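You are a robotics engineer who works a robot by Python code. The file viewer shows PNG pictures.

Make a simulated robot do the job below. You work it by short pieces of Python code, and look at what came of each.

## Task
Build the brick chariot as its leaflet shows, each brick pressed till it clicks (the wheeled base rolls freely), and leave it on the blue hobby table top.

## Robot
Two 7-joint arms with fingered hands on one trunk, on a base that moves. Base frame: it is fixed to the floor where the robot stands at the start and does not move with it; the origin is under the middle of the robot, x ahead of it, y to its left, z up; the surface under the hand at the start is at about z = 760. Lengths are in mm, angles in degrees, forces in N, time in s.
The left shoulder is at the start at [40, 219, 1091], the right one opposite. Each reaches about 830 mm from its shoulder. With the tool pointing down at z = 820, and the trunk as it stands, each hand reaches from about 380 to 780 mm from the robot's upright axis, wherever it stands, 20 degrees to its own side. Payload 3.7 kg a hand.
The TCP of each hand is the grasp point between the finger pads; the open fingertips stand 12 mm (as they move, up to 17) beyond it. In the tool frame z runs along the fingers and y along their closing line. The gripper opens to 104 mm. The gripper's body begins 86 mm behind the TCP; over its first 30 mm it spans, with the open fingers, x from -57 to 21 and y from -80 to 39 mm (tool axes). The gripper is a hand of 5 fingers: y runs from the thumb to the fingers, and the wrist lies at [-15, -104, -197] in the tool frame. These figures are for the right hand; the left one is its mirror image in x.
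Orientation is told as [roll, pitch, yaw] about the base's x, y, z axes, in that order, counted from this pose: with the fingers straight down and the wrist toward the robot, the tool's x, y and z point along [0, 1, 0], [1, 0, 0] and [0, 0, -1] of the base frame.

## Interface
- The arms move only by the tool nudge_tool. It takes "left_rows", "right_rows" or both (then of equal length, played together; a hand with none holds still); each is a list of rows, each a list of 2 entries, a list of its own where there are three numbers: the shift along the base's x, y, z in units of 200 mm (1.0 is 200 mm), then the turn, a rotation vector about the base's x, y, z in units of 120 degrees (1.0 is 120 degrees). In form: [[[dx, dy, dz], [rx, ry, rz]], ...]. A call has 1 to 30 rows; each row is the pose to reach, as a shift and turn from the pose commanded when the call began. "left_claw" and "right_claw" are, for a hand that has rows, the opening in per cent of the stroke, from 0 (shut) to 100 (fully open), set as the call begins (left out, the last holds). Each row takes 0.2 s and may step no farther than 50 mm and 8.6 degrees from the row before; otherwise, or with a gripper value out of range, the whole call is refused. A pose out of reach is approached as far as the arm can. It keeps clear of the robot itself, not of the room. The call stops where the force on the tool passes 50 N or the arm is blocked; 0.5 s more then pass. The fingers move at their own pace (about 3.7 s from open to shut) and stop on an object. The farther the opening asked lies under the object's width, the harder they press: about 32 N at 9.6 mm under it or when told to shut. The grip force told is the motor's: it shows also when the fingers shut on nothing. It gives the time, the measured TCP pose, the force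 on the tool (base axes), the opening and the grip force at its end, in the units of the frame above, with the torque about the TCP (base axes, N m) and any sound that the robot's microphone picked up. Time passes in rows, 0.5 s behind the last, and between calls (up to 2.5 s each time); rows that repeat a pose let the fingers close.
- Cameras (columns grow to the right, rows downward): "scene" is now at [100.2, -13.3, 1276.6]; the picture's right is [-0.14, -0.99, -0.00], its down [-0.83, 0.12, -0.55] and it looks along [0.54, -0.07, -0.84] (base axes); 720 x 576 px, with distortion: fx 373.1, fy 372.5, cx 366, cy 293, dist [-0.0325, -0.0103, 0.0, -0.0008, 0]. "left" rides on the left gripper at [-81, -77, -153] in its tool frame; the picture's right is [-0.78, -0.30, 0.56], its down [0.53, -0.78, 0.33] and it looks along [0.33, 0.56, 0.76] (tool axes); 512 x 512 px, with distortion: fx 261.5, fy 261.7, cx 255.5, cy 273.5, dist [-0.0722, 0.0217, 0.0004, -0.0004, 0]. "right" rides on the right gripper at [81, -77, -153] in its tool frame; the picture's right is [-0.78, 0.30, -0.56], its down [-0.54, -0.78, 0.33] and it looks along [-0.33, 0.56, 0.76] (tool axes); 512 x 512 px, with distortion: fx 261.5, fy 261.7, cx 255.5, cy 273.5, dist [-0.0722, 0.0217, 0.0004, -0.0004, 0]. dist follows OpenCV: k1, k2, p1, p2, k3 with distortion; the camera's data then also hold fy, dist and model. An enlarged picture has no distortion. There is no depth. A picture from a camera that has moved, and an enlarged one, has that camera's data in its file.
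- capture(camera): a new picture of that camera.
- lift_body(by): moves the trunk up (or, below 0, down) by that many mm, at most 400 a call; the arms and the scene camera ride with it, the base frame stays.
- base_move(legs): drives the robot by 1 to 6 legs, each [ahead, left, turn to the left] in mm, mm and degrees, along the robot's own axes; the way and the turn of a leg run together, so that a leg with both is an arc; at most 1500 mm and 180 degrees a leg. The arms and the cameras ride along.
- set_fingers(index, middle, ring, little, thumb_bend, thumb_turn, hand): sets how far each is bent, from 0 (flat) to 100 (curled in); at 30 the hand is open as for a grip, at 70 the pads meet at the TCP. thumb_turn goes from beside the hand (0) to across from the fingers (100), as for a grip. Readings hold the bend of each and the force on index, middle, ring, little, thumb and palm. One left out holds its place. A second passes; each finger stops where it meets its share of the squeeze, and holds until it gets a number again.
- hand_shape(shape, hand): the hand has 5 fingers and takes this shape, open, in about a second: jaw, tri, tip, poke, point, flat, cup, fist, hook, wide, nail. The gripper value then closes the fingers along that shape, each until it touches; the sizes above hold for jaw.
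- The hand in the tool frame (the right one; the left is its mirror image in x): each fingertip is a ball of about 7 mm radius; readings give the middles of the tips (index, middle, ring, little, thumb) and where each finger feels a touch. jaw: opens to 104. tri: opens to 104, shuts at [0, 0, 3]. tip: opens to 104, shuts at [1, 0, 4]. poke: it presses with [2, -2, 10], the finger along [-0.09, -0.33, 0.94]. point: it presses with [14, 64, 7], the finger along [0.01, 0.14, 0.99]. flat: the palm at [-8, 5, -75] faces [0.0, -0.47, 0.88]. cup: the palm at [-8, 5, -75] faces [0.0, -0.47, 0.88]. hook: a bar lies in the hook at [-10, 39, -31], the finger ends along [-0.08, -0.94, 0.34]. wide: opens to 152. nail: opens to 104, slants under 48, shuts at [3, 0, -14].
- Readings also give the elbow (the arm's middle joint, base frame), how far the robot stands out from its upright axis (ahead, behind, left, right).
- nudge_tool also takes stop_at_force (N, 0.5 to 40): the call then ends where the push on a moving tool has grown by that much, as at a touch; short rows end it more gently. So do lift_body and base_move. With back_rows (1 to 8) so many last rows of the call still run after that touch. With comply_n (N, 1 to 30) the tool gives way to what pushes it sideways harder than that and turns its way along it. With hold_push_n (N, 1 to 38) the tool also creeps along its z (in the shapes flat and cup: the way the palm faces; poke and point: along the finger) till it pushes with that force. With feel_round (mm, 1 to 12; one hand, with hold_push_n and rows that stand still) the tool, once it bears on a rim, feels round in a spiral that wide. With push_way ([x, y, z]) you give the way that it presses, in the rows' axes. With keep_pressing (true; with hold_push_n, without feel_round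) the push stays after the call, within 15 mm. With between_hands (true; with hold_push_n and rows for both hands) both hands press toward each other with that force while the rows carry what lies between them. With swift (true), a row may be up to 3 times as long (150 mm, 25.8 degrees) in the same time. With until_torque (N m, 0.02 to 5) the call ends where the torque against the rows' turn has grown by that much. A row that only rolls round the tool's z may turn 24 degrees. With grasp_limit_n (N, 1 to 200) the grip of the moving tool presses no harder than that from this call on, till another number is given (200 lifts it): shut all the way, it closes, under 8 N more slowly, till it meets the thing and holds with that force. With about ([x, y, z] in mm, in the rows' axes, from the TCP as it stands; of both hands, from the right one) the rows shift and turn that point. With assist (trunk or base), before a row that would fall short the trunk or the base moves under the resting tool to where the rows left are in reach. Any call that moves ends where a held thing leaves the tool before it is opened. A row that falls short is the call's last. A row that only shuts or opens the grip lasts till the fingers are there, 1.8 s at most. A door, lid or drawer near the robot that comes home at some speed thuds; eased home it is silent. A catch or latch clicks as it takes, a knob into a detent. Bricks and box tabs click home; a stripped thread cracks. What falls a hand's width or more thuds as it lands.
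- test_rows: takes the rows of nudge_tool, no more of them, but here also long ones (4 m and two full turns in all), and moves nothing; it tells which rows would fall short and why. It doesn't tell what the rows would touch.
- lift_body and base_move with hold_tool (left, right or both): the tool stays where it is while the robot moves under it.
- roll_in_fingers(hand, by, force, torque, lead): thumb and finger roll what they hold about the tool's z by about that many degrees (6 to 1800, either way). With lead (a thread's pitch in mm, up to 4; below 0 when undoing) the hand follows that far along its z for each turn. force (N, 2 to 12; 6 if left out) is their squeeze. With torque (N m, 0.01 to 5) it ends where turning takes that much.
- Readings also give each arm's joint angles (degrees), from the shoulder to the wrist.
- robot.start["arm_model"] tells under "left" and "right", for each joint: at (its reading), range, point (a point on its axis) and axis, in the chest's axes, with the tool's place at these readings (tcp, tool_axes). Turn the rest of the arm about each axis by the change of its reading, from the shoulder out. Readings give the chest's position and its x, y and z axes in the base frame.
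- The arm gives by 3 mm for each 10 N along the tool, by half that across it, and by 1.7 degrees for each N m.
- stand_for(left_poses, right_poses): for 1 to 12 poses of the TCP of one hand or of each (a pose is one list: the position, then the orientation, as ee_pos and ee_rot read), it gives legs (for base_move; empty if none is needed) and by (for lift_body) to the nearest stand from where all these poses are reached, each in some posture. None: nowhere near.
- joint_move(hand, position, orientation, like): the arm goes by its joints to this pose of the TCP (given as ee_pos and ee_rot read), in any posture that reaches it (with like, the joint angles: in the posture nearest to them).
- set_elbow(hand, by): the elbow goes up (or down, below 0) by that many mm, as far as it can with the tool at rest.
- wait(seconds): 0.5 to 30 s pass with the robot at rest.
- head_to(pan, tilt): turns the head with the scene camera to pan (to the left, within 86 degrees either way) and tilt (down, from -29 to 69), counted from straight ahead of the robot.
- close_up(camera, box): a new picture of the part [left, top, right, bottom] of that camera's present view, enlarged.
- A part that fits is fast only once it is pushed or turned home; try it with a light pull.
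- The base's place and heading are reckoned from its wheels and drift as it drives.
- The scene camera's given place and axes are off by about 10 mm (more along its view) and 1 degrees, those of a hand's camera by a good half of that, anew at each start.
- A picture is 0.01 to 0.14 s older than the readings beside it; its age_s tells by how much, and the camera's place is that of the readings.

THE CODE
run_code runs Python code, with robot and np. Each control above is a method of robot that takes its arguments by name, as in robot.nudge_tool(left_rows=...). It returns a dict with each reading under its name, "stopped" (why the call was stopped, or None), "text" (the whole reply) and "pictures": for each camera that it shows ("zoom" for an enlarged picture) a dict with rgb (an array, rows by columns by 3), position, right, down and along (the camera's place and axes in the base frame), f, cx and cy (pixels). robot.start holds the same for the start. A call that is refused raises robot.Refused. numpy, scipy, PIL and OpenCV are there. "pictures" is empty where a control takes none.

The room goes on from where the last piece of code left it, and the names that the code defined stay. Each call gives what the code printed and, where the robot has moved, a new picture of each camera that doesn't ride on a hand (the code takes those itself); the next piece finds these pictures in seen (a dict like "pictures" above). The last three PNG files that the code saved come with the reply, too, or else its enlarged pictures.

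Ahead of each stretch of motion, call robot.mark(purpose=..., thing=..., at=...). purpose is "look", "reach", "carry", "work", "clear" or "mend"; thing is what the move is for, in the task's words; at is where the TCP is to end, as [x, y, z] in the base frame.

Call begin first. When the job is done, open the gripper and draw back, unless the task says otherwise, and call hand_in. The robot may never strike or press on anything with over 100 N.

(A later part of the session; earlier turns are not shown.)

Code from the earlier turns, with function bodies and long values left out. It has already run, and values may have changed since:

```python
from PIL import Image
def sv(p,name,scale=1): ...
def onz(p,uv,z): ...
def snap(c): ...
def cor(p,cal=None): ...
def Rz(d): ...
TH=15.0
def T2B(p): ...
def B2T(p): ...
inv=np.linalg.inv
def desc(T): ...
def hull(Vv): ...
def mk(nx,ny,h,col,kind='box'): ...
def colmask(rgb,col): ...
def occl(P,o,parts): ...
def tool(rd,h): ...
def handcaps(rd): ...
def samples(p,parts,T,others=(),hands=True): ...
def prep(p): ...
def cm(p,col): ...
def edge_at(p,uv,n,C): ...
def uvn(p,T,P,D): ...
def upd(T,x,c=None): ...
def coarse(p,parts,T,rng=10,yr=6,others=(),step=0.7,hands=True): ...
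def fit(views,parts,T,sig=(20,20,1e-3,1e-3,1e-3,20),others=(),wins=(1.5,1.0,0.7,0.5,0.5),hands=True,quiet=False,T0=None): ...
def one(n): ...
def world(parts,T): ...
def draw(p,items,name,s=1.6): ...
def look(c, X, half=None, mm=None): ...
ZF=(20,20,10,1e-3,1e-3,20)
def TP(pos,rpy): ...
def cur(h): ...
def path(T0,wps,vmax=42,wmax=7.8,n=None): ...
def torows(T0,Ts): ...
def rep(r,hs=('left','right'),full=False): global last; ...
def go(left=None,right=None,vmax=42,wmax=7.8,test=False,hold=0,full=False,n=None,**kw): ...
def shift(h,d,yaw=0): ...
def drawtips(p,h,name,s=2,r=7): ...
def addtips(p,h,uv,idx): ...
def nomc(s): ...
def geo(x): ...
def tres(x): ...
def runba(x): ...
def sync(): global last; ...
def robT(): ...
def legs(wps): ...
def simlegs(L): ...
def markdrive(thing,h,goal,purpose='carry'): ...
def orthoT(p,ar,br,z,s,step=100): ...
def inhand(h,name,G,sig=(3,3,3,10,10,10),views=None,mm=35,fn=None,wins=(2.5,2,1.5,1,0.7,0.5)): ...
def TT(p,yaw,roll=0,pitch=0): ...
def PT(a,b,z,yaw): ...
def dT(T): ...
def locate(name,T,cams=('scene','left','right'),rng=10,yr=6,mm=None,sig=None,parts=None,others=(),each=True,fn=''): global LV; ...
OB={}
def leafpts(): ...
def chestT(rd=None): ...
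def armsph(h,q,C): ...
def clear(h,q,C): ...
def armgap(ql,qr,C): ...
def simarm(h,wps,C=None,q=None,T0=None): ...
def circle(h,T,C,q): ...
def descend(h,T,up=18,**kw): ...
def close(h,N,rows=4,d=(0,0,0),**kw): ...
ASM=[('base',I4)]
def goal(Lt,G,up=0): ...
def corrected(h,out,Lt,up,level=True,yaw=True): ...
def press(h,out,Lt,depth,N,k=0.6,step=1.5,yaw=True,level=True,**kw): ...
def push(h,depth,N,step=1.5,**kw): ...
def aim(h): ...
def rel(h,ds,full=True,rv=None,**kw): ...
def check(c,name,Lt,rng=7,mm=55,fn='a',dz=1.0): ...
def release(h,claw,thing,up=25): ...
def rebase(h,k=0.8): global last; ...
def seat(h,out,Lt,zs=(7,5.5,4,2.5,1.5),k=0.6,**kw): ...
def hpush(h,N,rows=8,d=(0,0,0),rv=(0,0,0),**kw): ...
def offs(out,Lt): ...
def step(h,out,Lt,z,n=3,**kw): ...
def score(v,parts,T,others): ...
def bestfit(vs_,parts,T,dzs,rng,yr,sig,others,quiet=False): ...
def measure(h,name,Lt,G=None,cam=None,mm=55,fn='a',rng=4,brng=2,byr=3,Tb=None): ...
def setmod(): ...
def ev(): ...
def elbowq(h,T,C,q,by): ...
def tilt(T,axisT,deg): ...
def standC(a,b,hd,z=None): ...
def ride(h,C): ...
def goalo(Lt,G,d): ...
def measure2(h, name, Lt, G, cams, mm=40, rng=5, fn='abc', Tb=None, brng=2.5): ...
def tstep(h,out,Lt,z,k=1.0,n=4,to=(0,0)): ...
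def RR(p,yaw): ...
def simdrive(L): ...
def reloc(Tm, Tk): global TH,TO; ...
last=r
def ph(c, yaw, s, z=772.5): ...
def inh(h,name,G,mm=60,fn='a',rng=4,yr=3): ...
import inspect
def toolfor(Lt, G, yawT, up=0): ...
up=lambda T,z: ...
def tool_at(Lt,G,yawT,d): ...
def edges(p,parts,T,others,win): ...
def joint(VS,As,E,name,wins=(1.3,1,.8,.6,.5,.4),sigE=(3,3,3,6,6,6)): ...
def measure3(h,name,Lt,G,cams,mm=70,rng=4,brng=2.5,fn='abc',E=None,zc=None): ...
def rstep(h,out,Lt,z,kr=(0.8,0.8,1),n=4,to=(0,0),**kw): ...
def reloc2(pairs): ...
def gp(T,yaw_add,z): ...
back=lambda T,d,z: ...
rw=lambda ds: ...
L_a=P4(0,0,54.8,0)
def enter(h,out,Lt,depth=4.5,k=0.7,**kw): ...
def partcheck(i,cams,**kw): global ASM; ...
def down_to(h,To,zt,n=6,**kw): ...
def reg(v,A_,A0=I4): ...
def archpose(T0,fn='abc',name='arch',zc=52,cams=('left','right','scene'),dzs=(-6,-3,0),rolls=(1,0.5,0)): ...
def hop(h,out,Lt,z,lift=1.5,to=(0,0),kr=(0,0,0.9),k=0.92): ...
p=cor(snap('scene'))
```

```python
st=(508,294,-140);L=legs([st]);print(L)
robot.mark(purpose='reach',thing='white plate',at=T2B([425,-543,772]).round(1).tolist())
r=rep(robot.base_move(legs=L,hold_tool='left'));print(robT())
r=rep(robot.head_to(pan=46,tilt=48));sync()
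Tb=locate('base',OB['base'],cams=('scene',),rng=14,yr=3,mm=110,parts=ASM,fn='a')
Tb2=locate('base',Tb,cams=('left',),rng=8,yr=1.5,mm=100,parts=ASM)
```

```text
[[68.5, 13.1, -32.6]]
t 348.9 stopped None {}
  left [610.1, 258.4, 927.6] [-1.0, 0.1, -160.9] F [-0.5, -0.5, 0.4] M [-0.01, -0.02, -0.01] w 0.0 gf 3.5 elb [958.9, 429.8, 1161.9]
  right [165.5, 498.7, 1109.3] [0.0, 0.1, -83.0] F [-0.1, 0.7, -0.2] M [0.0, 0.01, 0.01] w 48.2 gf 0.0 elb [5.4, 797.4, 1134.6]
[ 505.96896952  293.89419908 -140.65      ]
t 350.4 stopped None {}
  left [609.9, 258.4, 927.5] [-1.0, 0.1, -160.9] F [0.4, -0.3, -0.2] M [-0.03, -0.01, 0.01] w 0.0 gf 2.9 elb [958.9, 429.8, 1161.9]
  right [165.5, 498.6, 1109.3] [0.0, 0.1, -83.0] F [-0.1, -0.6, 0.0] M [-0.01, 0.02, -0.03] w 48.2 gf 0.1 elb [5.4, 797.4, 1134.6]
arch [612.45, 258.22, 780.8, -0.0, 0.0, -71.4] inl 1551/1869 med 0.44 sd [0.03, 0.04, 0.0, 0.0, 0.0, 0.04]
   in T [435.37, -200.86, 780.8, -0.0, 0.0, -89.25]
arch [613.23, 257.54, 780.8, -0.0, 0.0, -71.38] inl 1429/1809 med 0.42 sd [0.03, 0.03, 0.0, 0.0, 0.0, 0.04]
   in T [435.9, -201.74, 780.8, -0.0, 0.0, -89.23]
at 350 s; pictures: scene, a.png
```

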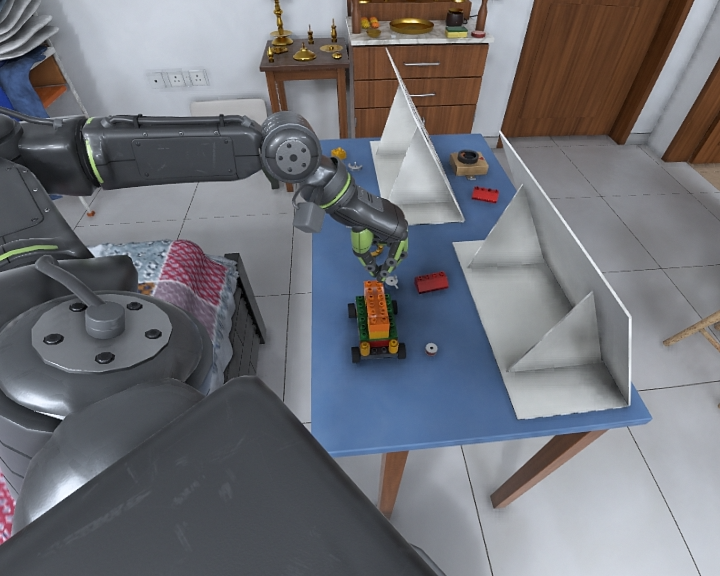

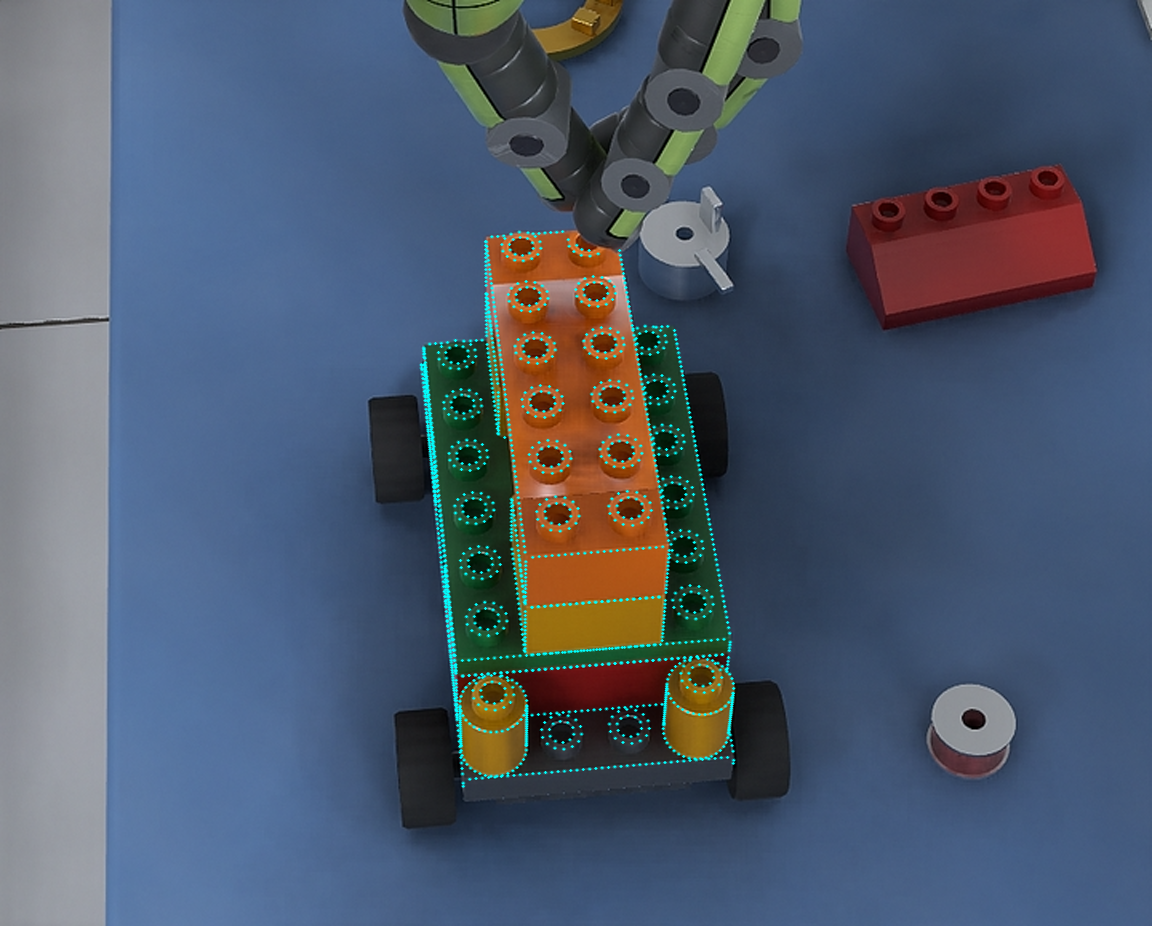

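```python
reloc(Tb,OB['base'])
OB['white']=locate('white',OB['white'],cams=('left',),rng=8,yr=3,fn='a')
v=look('left',T2B([500,-490,760]),mm=110);Image.fromarray(np.array(orthoT(v,(370,590),(-610,-380),760,4,step=20))).save('b.png')
v=look('scene',T2B([550,-490,760]),mm=60);Image.fromarray(np.array(orthoT(v,(520,580),(-560,-440),760,8,step=10))).save('c.png')
OB['slope2']=locate('slope',OB['slope2'],cams=('scene',),rng=5,yr=3)
```

```text
table frame [137.5 314.8   0. ] 18.0 robot [ 506.2  293.9 -140.8]
white [723.35, -65.6, 760.0, -0.0, -0.0, 12.65] inl 575/622 med 0.32 sd [0.02, 0.04, 0.0, 0.0, 0.0, 0.06]
   in T [439.61, -542.86, 760.0, -0.0, -0.0, -5.35]
slope [525.31, 114.6, 760.0, -0.0, -0.0, 28.15] inl 286/336 med 0.50 sd [0.07, 0.09, 0.0, 0.0, 0.0, 0.23]
   in T [306.94, -310.28, 760.0, -0.0, -0.0, 10.15]
at 350 s; pictures: a.png, b.png, c.png
```

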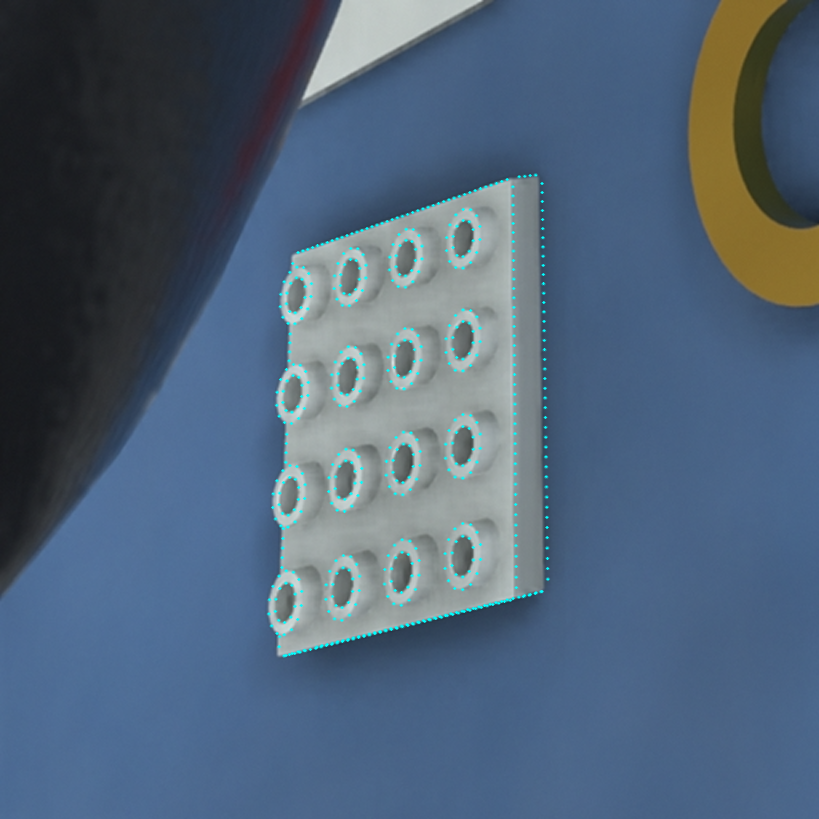

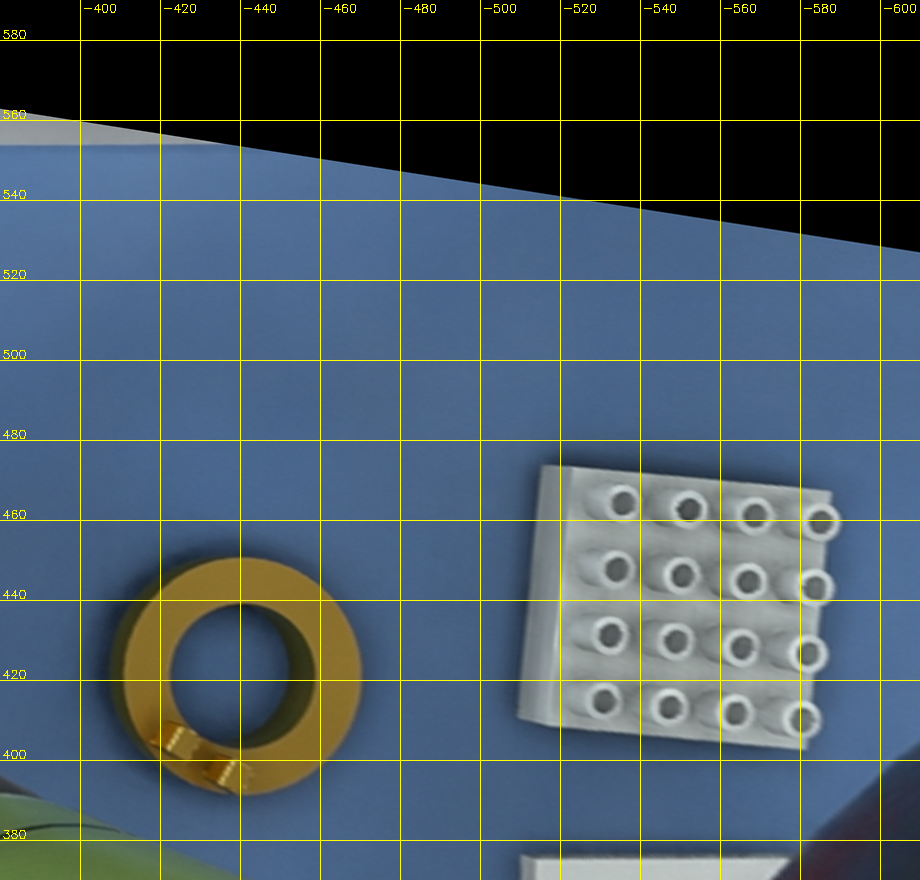

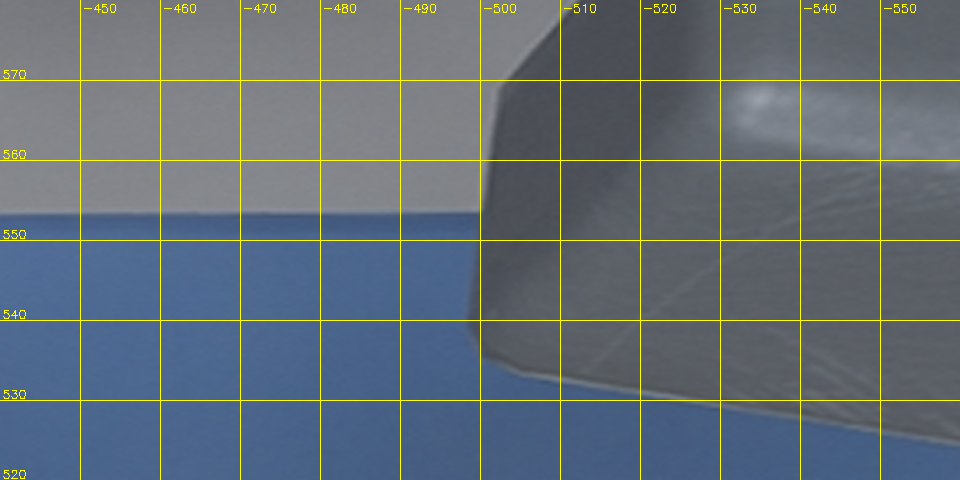

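```python
def gpo(T,yaw_add,z,off):
    Tt=gp(T,yaw_add,z);Tt[:3,3]+=Tt[:3,0]*off;return Tt
Tl=gpo(OB['white'],-90,772,-11)
wl=[TT((445,-330,920),-150),TT((436,-500,850),-102),up(Tl,24)];simarm('left',wl+[Tl]);go(left=wl+[Tl],test=True)
robot.mark(purpose='reach',thing='white plate',at=Tl[:3,3].round(1).tolist())
r=go(left=wl,left_claw=74,hold=1,full=True,grasp_limit_n=4,vmax=34);sync()
OB['white']=locate('white',OB['white'],cams=('left',),rng=5,yr=3,fn='a',mm=70,sig=(20,20,3,1e-3,1e-3,20))
print(desc(inv(cur('left'))@OB['white']),last['chest position'])
```

```text
left err 0 clear 54 elbowT [ 610. -206. 1053.] q [ 62.  50. -72.  39.  55. -45.  47.]
14 every row is in reach
left fingertips at the last pose, as now bent (base frame): [[702.0, -72.0, 768.0], [721.0, -71.0, 768.0], [734.0, -56.0, 833.0], [746.0, -53.0, 839.0], [712.0, -64.0, 770.0]]
t 353.6 stopped None {}
  left [711.1, -67.8, 795.7] [-0.1, 0.1, -77.7] F [0.3, -0.1, 0.3] M [0.0, 0.0, -0.02] w 78.4 gf 0.1 elb [794.3, 310.6, 1065.1]
    tips [[-9.9, 46.4, 3.8], [8.8, 45.9, 4.7], [25.5, -7.4, -54.7], [35.9, -8.1, -61.6], [-0.1, -47.1, 3.3]] ff [0.0, 0.0, 0.0, 0.0, 0.1, 0.1] q [63.2, 53.1, -70.8, 44.3, 53.7, -48.3, 47.6]
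white [722.0, -65.99, 758.68, -0.0, -0.0, 12.71] inl 433/503 med 0.36 sd [0.11, 0.07, 0.2, 0.0, 0.0, 0.08]
   in T [438.2, -542.81, 758.68, -0.0, -0.0, -5.29]
[12.21, 0.44, 36.96, -179.86, 0.03, -0.36] [527.2, 748.0, 1151.1]
at 354 s; pictures: scene, a.png
```

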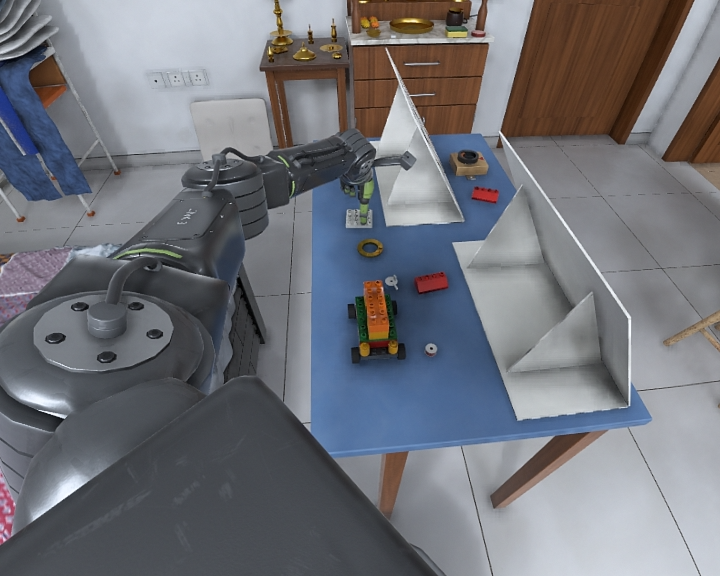

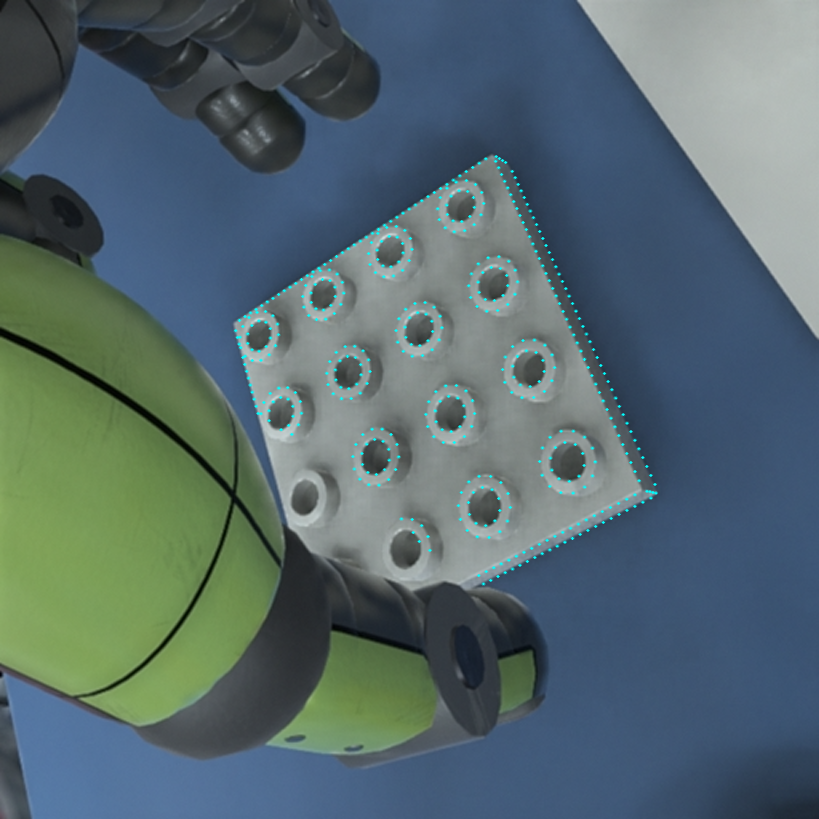

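```python
rel('left',[(0,0,-z) for z in (4,10,16,20,22.5,24,25,26)],stop_at_force=2,left_claw=68)
Tw_=locate('white',OB['white'],cams=('left',),rng=3,yr=1.5,fn='a',mm=70,sig=(20,20,3,1e-3,1e-3,20));g=desc(inv(cur('left'))@Tw_);print(g);aim('left')
```

```text
t 355.7 stopped stopped in row 8 (left hand): the force on the tool changed by as much as was asked; the commanded pose now lies on the row's line, as far along as the tool got {'stopped in row 8 (left hand)': "the force on the tool changed by as much as was asked; the commanded pose now lies on the row's line, as far along as the tool got"}
  left [711.9, -67.5, 771.9] [0.0, 0.1, -77.2] F [0.9, -0.3, -0.2] M [-0.01, -0.02, 0.04] w 71.5 gf 0.1 elb [782.6, 308.6, 1054.0]
    tips [[-9.4, 41.9, 4.0], [9.5, 41.8, 3.8], [25.5, -7.4, -54.7], [36.9, -7.4, -62.0], [0.5, -42.7, 3.1]] ff [0.0, 0.2, 0.0, 0.0, 0.0, 0.1] q [61.4, 50.4, -70.4, 39.4, 53.7, -45.3, 47.0]
white [723.34, -66.1, 757.86, -0.0, -0.0, 12.66] inl 370/449 med 0.39 sd [0.13, 0.09, 0.22, 0.0, 0.0, 0.1]
   in T [439.44, -543.33, 757.86, -0.0, -0.0, -5.34]
[11.31, 0.14, 13.35, 179.96, -0.04, 0.22]
aim - measured [-1.1  0.8  0.8]
at 356 s; pictures: scene, a.png
```

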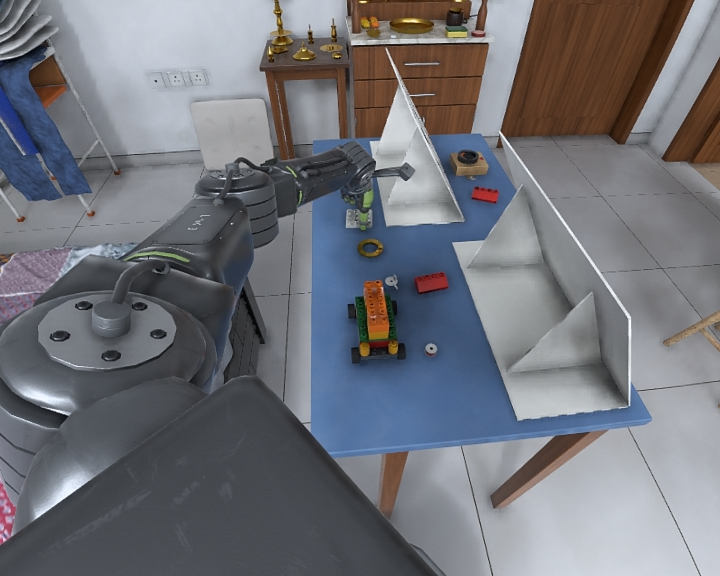

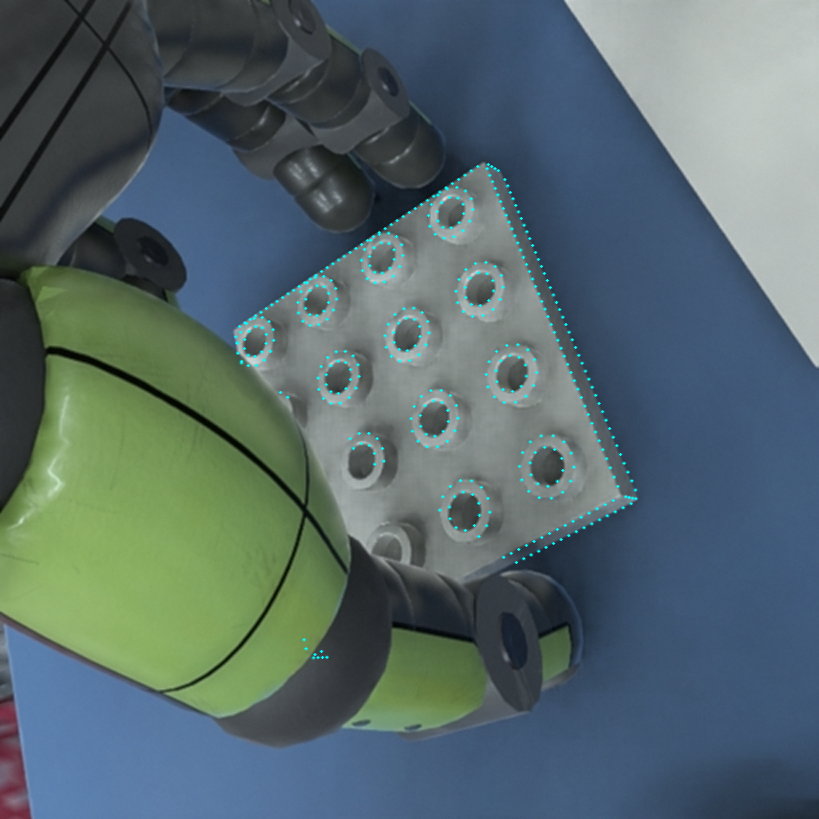

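```python
rel('left',[(0,0,-0.4)]*4,left_claw=57,grasp_limit_n=4)
Tw_=locate('white',Tw_,cams=('left',),rng=3,yr=3,mm=70,sig=(20,20,3,1e-3,1e-3,20));GW=inv(cur('left'))@Tw_;print(desc(GW))
zt=Tw_[2,3];w1=PT(490,-535,zt,0)@inv(GW);w2=PT(532,-505,zt,5.5)@inv(GW)
robot.mark(purpose='work',thing='white plate',at=(PT(546,-500,zt,5.5)@inv(GW))[:3,3].round(1).tolist())
r=go(left=[w1,w2],vmax=11,full=True);sync()
Tw_=locate('white',cur('left')@GW,cams=('left',),rng=12,yr=6,fn='a',mm=75,sig=(20,20,3,1e-3,1e-3,20));print(desc(inv(cur('left'))@Tw_))
v=look('left',Tw_[:3,3],mm=110);Image.fromarray(np.array(orthoT(v,(490,590),(-600,-410),Tw_[2,3]+0.5,5,step=10))).save('b.png')
sv(look('scene',Tw_[:3,3],mm=100),'c.png',1.3)
```

```text
t 357.4 stopped None {'left_mean force': [0.03, -0.81, 1.87], 'right_mean force': [-0.09, 0.0, 0.04]}
  left [711.9, -68.4, 772.3] [-0.1, 0.1, -77.2] F [0.5, -0.8, 1.8] M [-0.02, -0.01, 0.01] w 59.9 gf 2.8 elb [781.4, 312.4, 1052.2]
    tips [[-9.5, 36.0, 4.0], [9.3, 36.6, 4.9], [25.4, -6.4, -61.4], [35.1, -7.0, -67.4], [-0.5, -38.4, 2.9]] ff [1.5, 2.1, 0.0, 0.0, 2.4, 0.0] q [61.3, 50.4, -70.4, 39.7, 53.6, -45.3, 47.2]
white [723.14, -64.92, 757.22, -0.0, -0.0, 11.79] inl 318/422 med 0.35 sd [0.13, 0.09, 0.21, 0.0, 0.0, 0.1]
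   in T [439.62, -542.14, 757.22, -0.0, -0.0, -6.21]
[12.03, -0.48, 13.68, -179.98, 0.08, 1.13]
t 360.1 stopped None {}
  left [788.8, -6.2, 771.4] [0.1, -0.1, -65.7] F [-1.2, -0.6, 1.8] M [0.01, -0.01, 0.03] w 59.9 gf 3.1 elb [872.6, 346.7, 1069.0]
    tips [[-8.7, 35.5, 4.3], [9.3, 36.6, 4.9], [25.4, -6.4, -61.4], [36.9, -7.0, -65.9], [-0.5, -38.4, 2.9]] ff [1.5, 2.1, 0.0, 0.0, 2.6, 0.1] q [51.7, 67.6, -69.4, 64.4, 46.6, -52.1, 71.0]
white [799.39, -1.69, 759.79, -0.1, -0.2, 24.08] inl 358/423 med 0.36 sd [0.14, 0.07, 0.22, 0.0, 0.0, 0.1]
   in T [531.66, -505.57, 759.79, -0.1, -0.2, 6.08]
[11.72, -0.46, 13.96, -179.98, 0.08, 0.34]
at 360 s; pictures: scene, a.png, b.png, c.png
```

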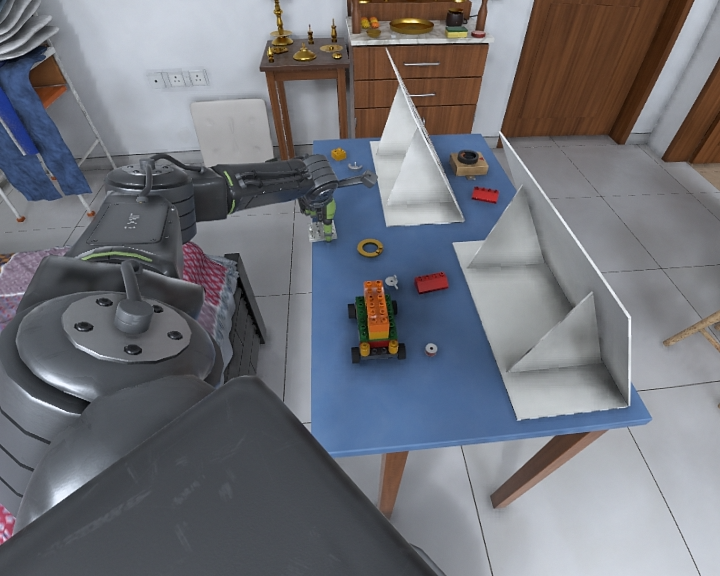

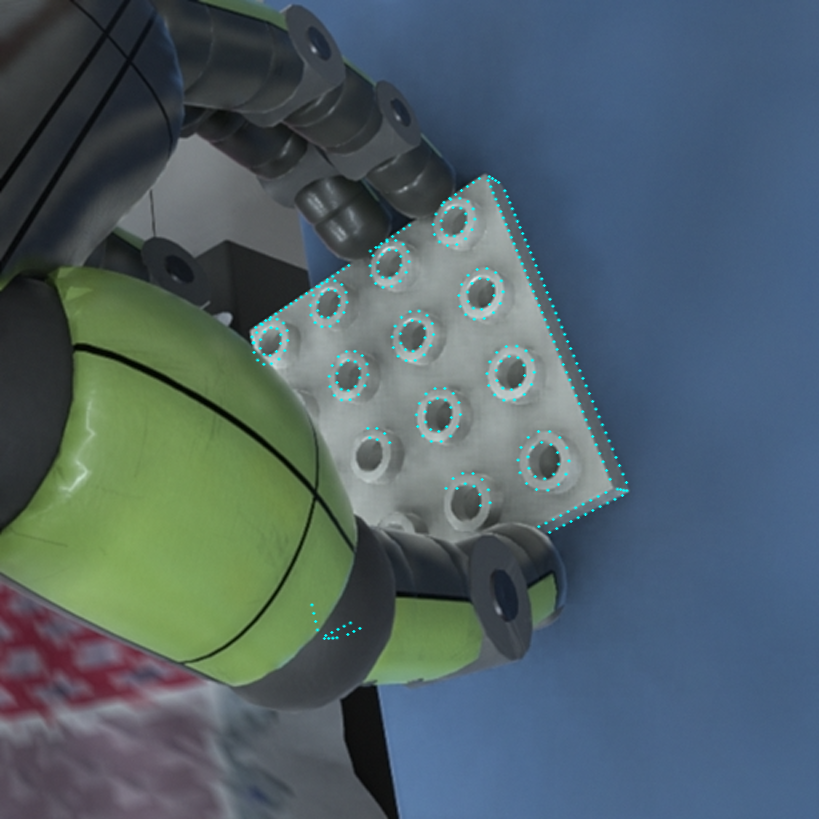

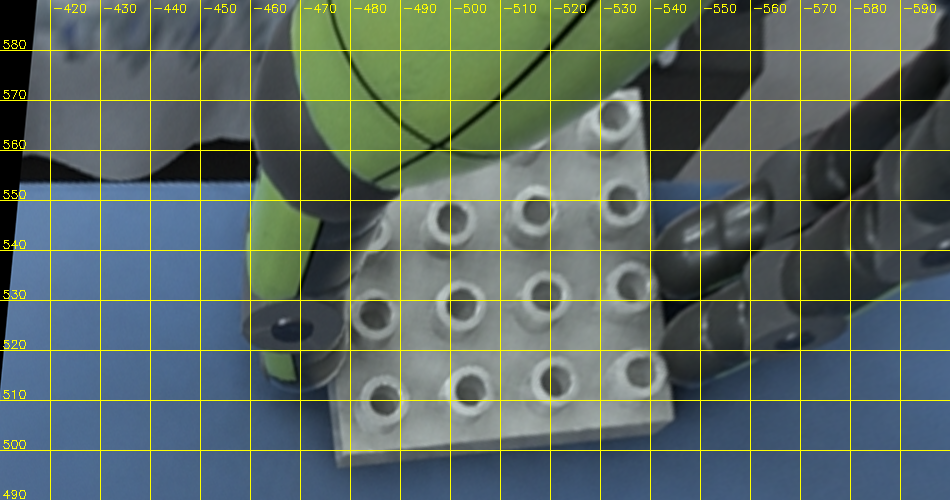

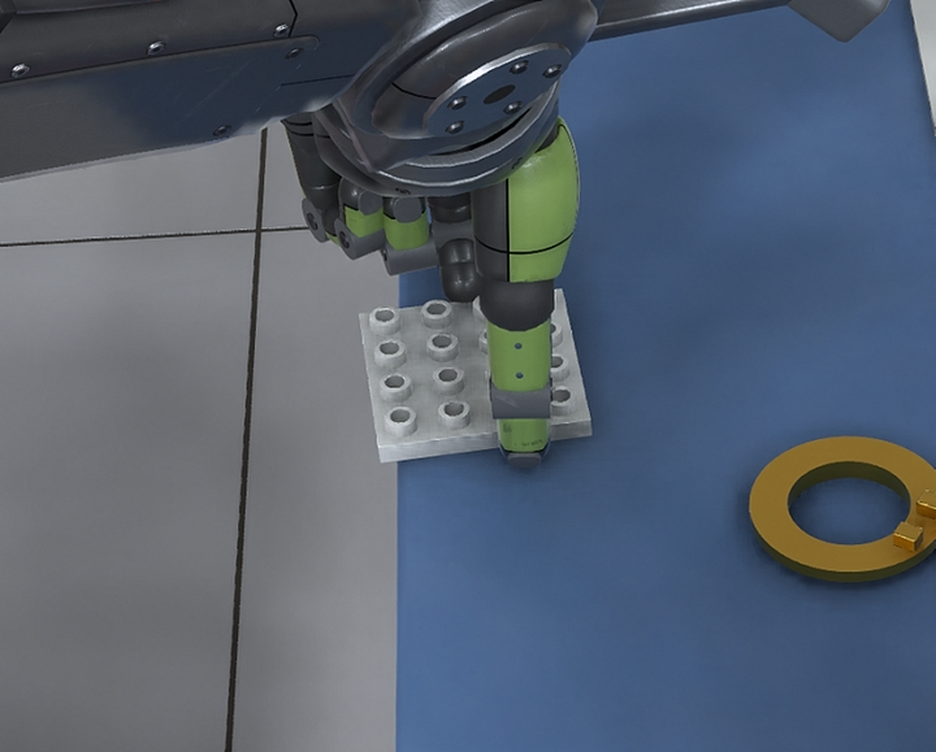

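```python
da=Rz(TH)@[1,0,0]
rel('left',[da*15*f for f in (0.15,0.42,0.7,0.9,1.0)])
Tw_=locate('white',cur('left')@GW,cams=('left',),rng=5,yr=3,fn='a',mm=75,sig=(20,20,3,1e-3,1e-3,20));print(desc(inv(cur('left'))@Tw_))
v=look('left',Tw_[:3,3],mm=110);Image.fromarray(np.array(orthoT(v,(490,590),(-600,-410),Tw_[2,3]+0.5,5,step=10))).save('b.png')
sv(look('scene',Tw_[:3,3],mm=100),'c.png',1.3)
```

```text
t 361.4 stopped None {}
  left [804.6, -2.4, 772.0] [0.1, 0.0, -65.7] F [-1.1, -0.2, 2.5] M [-0.02, -0.04, 0.02] w 59.9 gf 2.8 elb [881.3, 353.9, 1073.7]
    tips [[-8.7, 35.5, 4.3], [9.3, 36.6, 4.9], [24.7, -5.6, -60.0], [36.9, -7.0, -65.9], [0.7, -39.0, 2.9]] ff [1.3, 1.8, 0.0, 0.0, 2.6, 0.1] q [50.4, 69.7, -69.2, 65.3, 47.7, -50.7, 70.5]
white [813.76, 2.69, 758.97, -0.07, -0.21, 24.02] inl 361/428 med 0.35 sd [0.14, 0.06, 0.21, 0.0, 0.0, 0.09]
   in T [546.69, -505.84, 758.97, -0.07, -0.21, 6.02]
[11.68, -0.65, 13.96, -179.98, 0.08, 0.42]
at 361 s; pictures: scene, a.png, b.png, c.png
```

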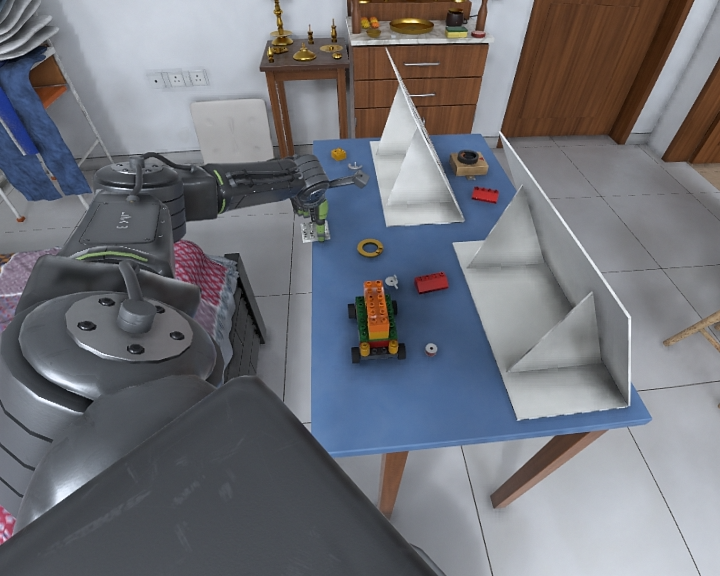

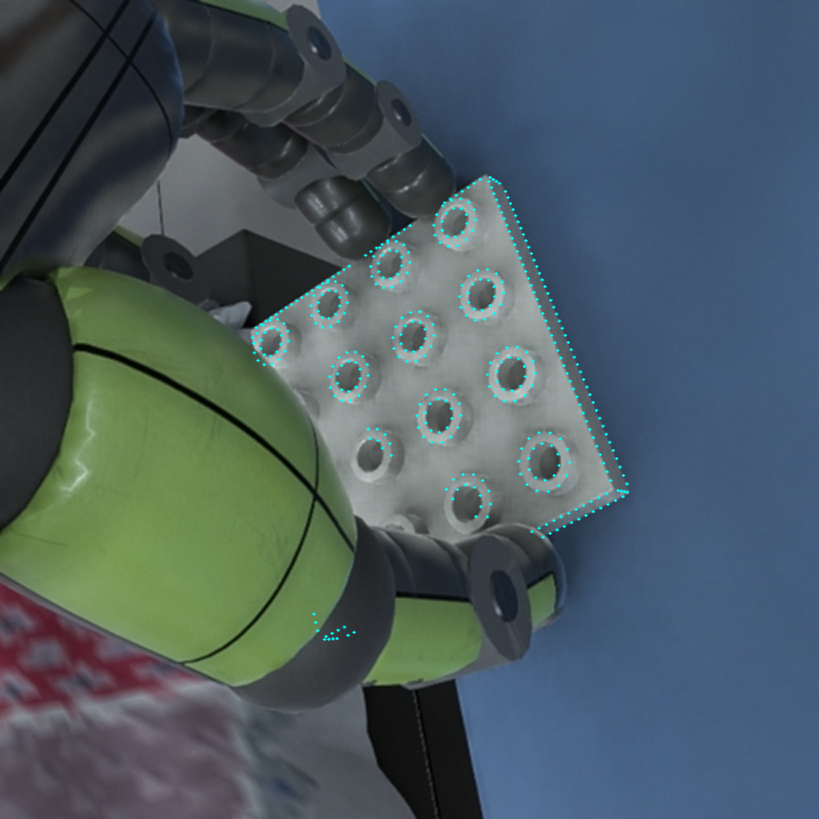

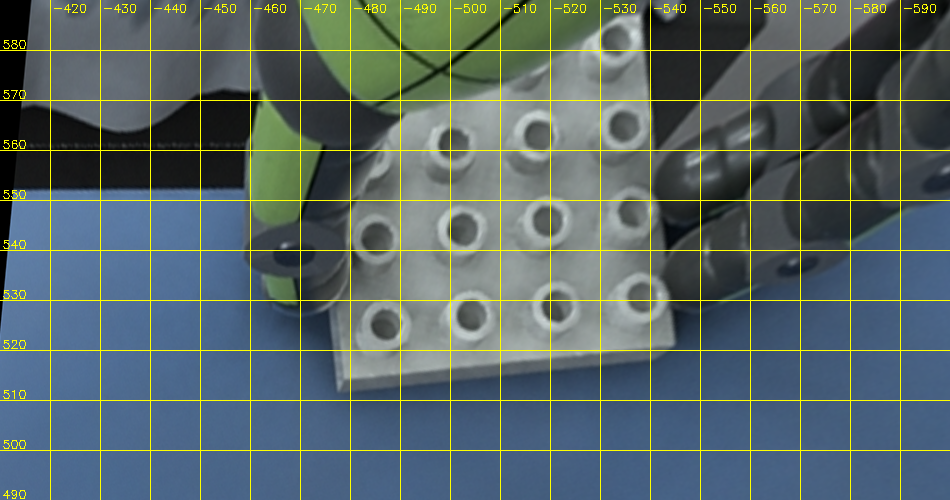

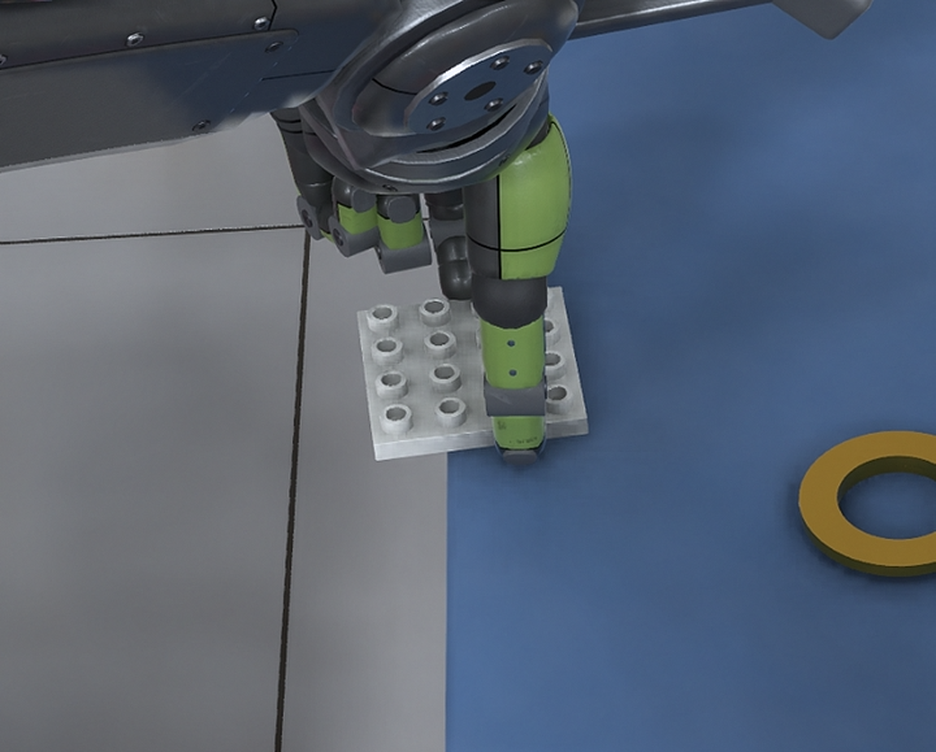

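```python
tx=cur('left')[:3,0]
robot.mark(purpose='reach',thing='white plate',at=(cur('left')[:3,3]+tx*30.7-[0,0,6.4]).round(1).tolist())
rel('left',[(0,0,0.5),(0,0,1.2),(0,0,1.6),tx*4+(0,0,2),tx*13+(0,0,2),tx*22+(0,0,2),tx*28+(0,0,1.5),tx*30.7+(0,0,0.5),tx*30.7+(0,0,-1.5)],left_claw=68)
Tw_=locate('white',Tw_,cams=('left',),rng=5,yr=3,fn='a',mm=75,sig=(20,20,3,3,3,20));print(desc(inv(cur('left'))@Tw_))
v=look('left',Tw_[:3,3],mm=110);Image.fromarray(np.array(orthoT(v,(500,600),(-600,-410),Tw_[2,3]+0.5,5,step=10))).save('b.png')
sv(look('scene',Tw_[:3,3],mm=100),'c.png',1.3)
```

```text
t 364.9 stopped None {}
  left [831.3, 10.9, 770.9] [0.1, 0.2, -65.8] F [0.2, 0.3, -0.3] M [-0.01, 0.03, -0.01] w 71.7 gf 0.1 elb [896.9, 368.6, 1084.9]
    tips [[-9.1, 41.7, 4.1], [9.0, 41.9, 4.1], [25.0, -7.4, -54.5], [36.9, -9.1, -62.2], [0.3, -42.9, 3.6]] ff [0.0, 0.1, 0.0, 0.0, 0.0, 0.1] q [47.5, 73.8, -69.2, 68.0, 48.9, -48.0, 71.0]
white [814.26, 3.84, 758.35, -0.37, -0.58, 24.05] inl 554/606 med 0.30 sd [0.1, 0.06, 0.17, 0.19, 0.17, 0.08]
   in T [547.52, -504.91, 758.35, -0.37, -0.58, 6.05]
[-17.28, 0.61, 11.73, 179.65, 0.44, 0.38]
at 365 s; pictures: scene, a.png, b.png, c.png
```

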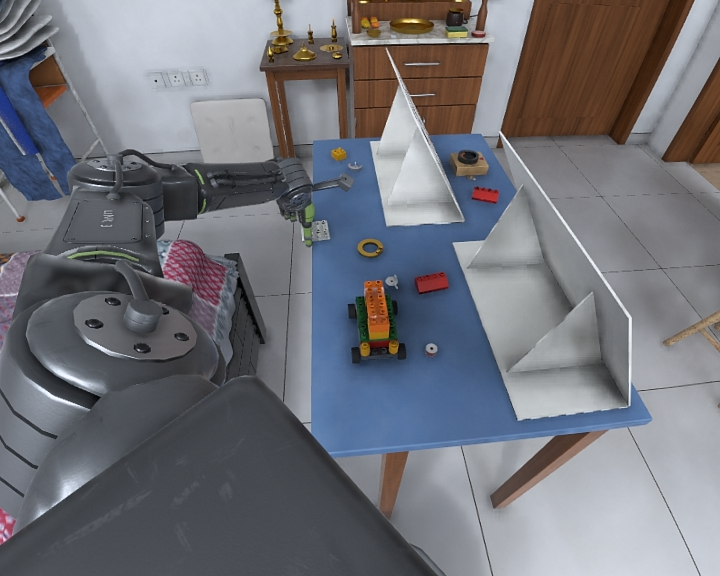

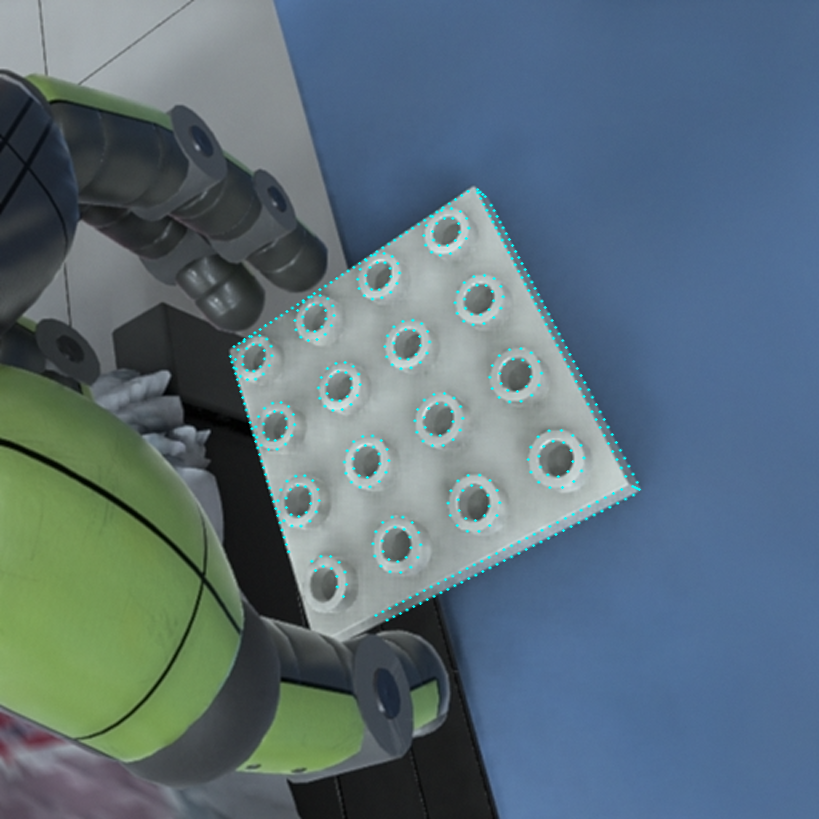

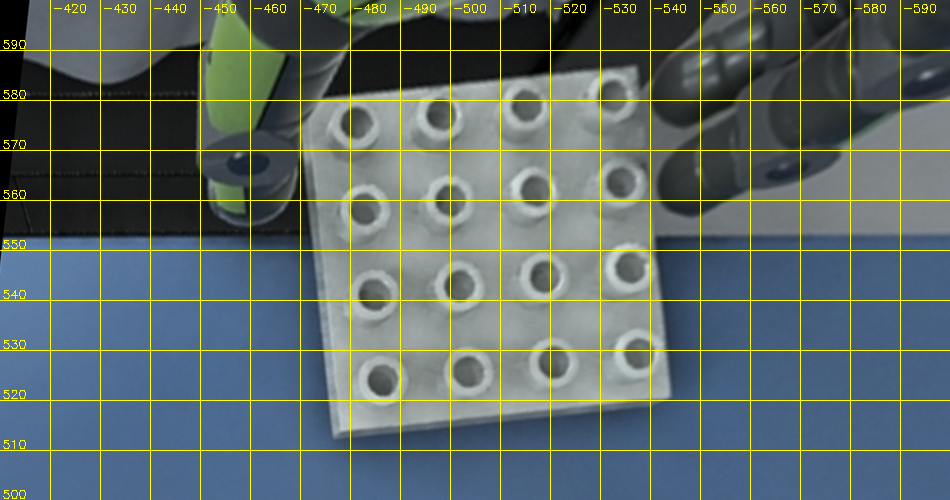

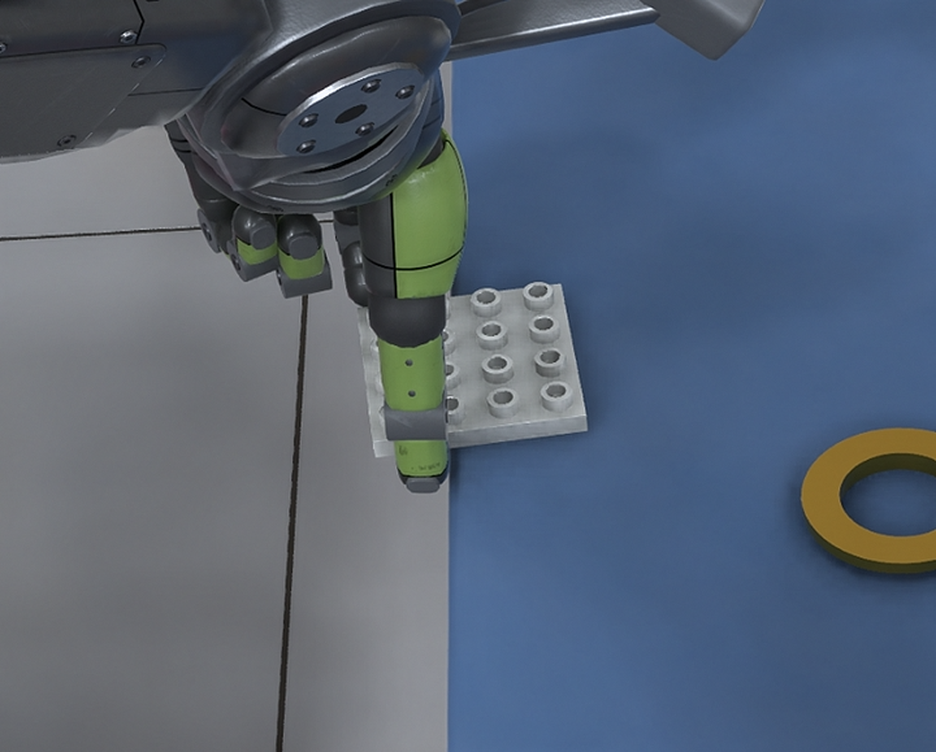

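```python
ty=cur('left')[:3,1];d=tx*1.5+ty*0.9
rel('left',[d*0.7+(0,0,-0.4),d+(0,0,-1.4),d+(0,0,-2.6),d+(0,0,-3.6),d+(0,0,-4.1)],left_claw=65)
Tw_=locate('white',Tw_,cams=('left',),rng=3,yr=1.5,fn='a',mm=75,sig=(20,20,3,3,3,20));print(desc(inv(cur('left'))@Tw_))
drawtips(LV[0],'left','b.png')
sv(look('scene',Tw_[:3,3],mm=70),'c.png',1.3)
```

```text
t 366.0 stopped None {}
  left [831.2, 11.6, 766.5] [0.0, 0.1, -65.5] F [0.0, 1.2, 0.4] M [0.01, 0.01, 0.0] w 68.9 gf 0.0 elb [897.8, 367.4, 1079.9]
    tips [[-9.2, 41.0, 3.8], [9.0, 41.4, 4.2], [25.0, -7.4, -54.5], [36.3, -7.8, -62.7], [0.0, -42.0, 3.1]] ff [0.0, 0.1, 0.0, 0.0, 0.0, 0.1] q [47.2, 73.4, -69.2, 67.2, 48.9, -47.4, 70.9]
white [814.35, 2.14, 757.47, -0.47, -0.48, 23.19] inl 558/605 med 0.29 sd [0.1, 0.07, 0.17, 0.18, 0.17, 0.08]
   in T [547.08, -506.55, 757.47, -0.47, -0.48, 5.19]
[-18.66, 0.55, 8.52, 179.57, 0.44, 1.28]
at 366 s; pictures: scene, a.png, b.png, c.png
```

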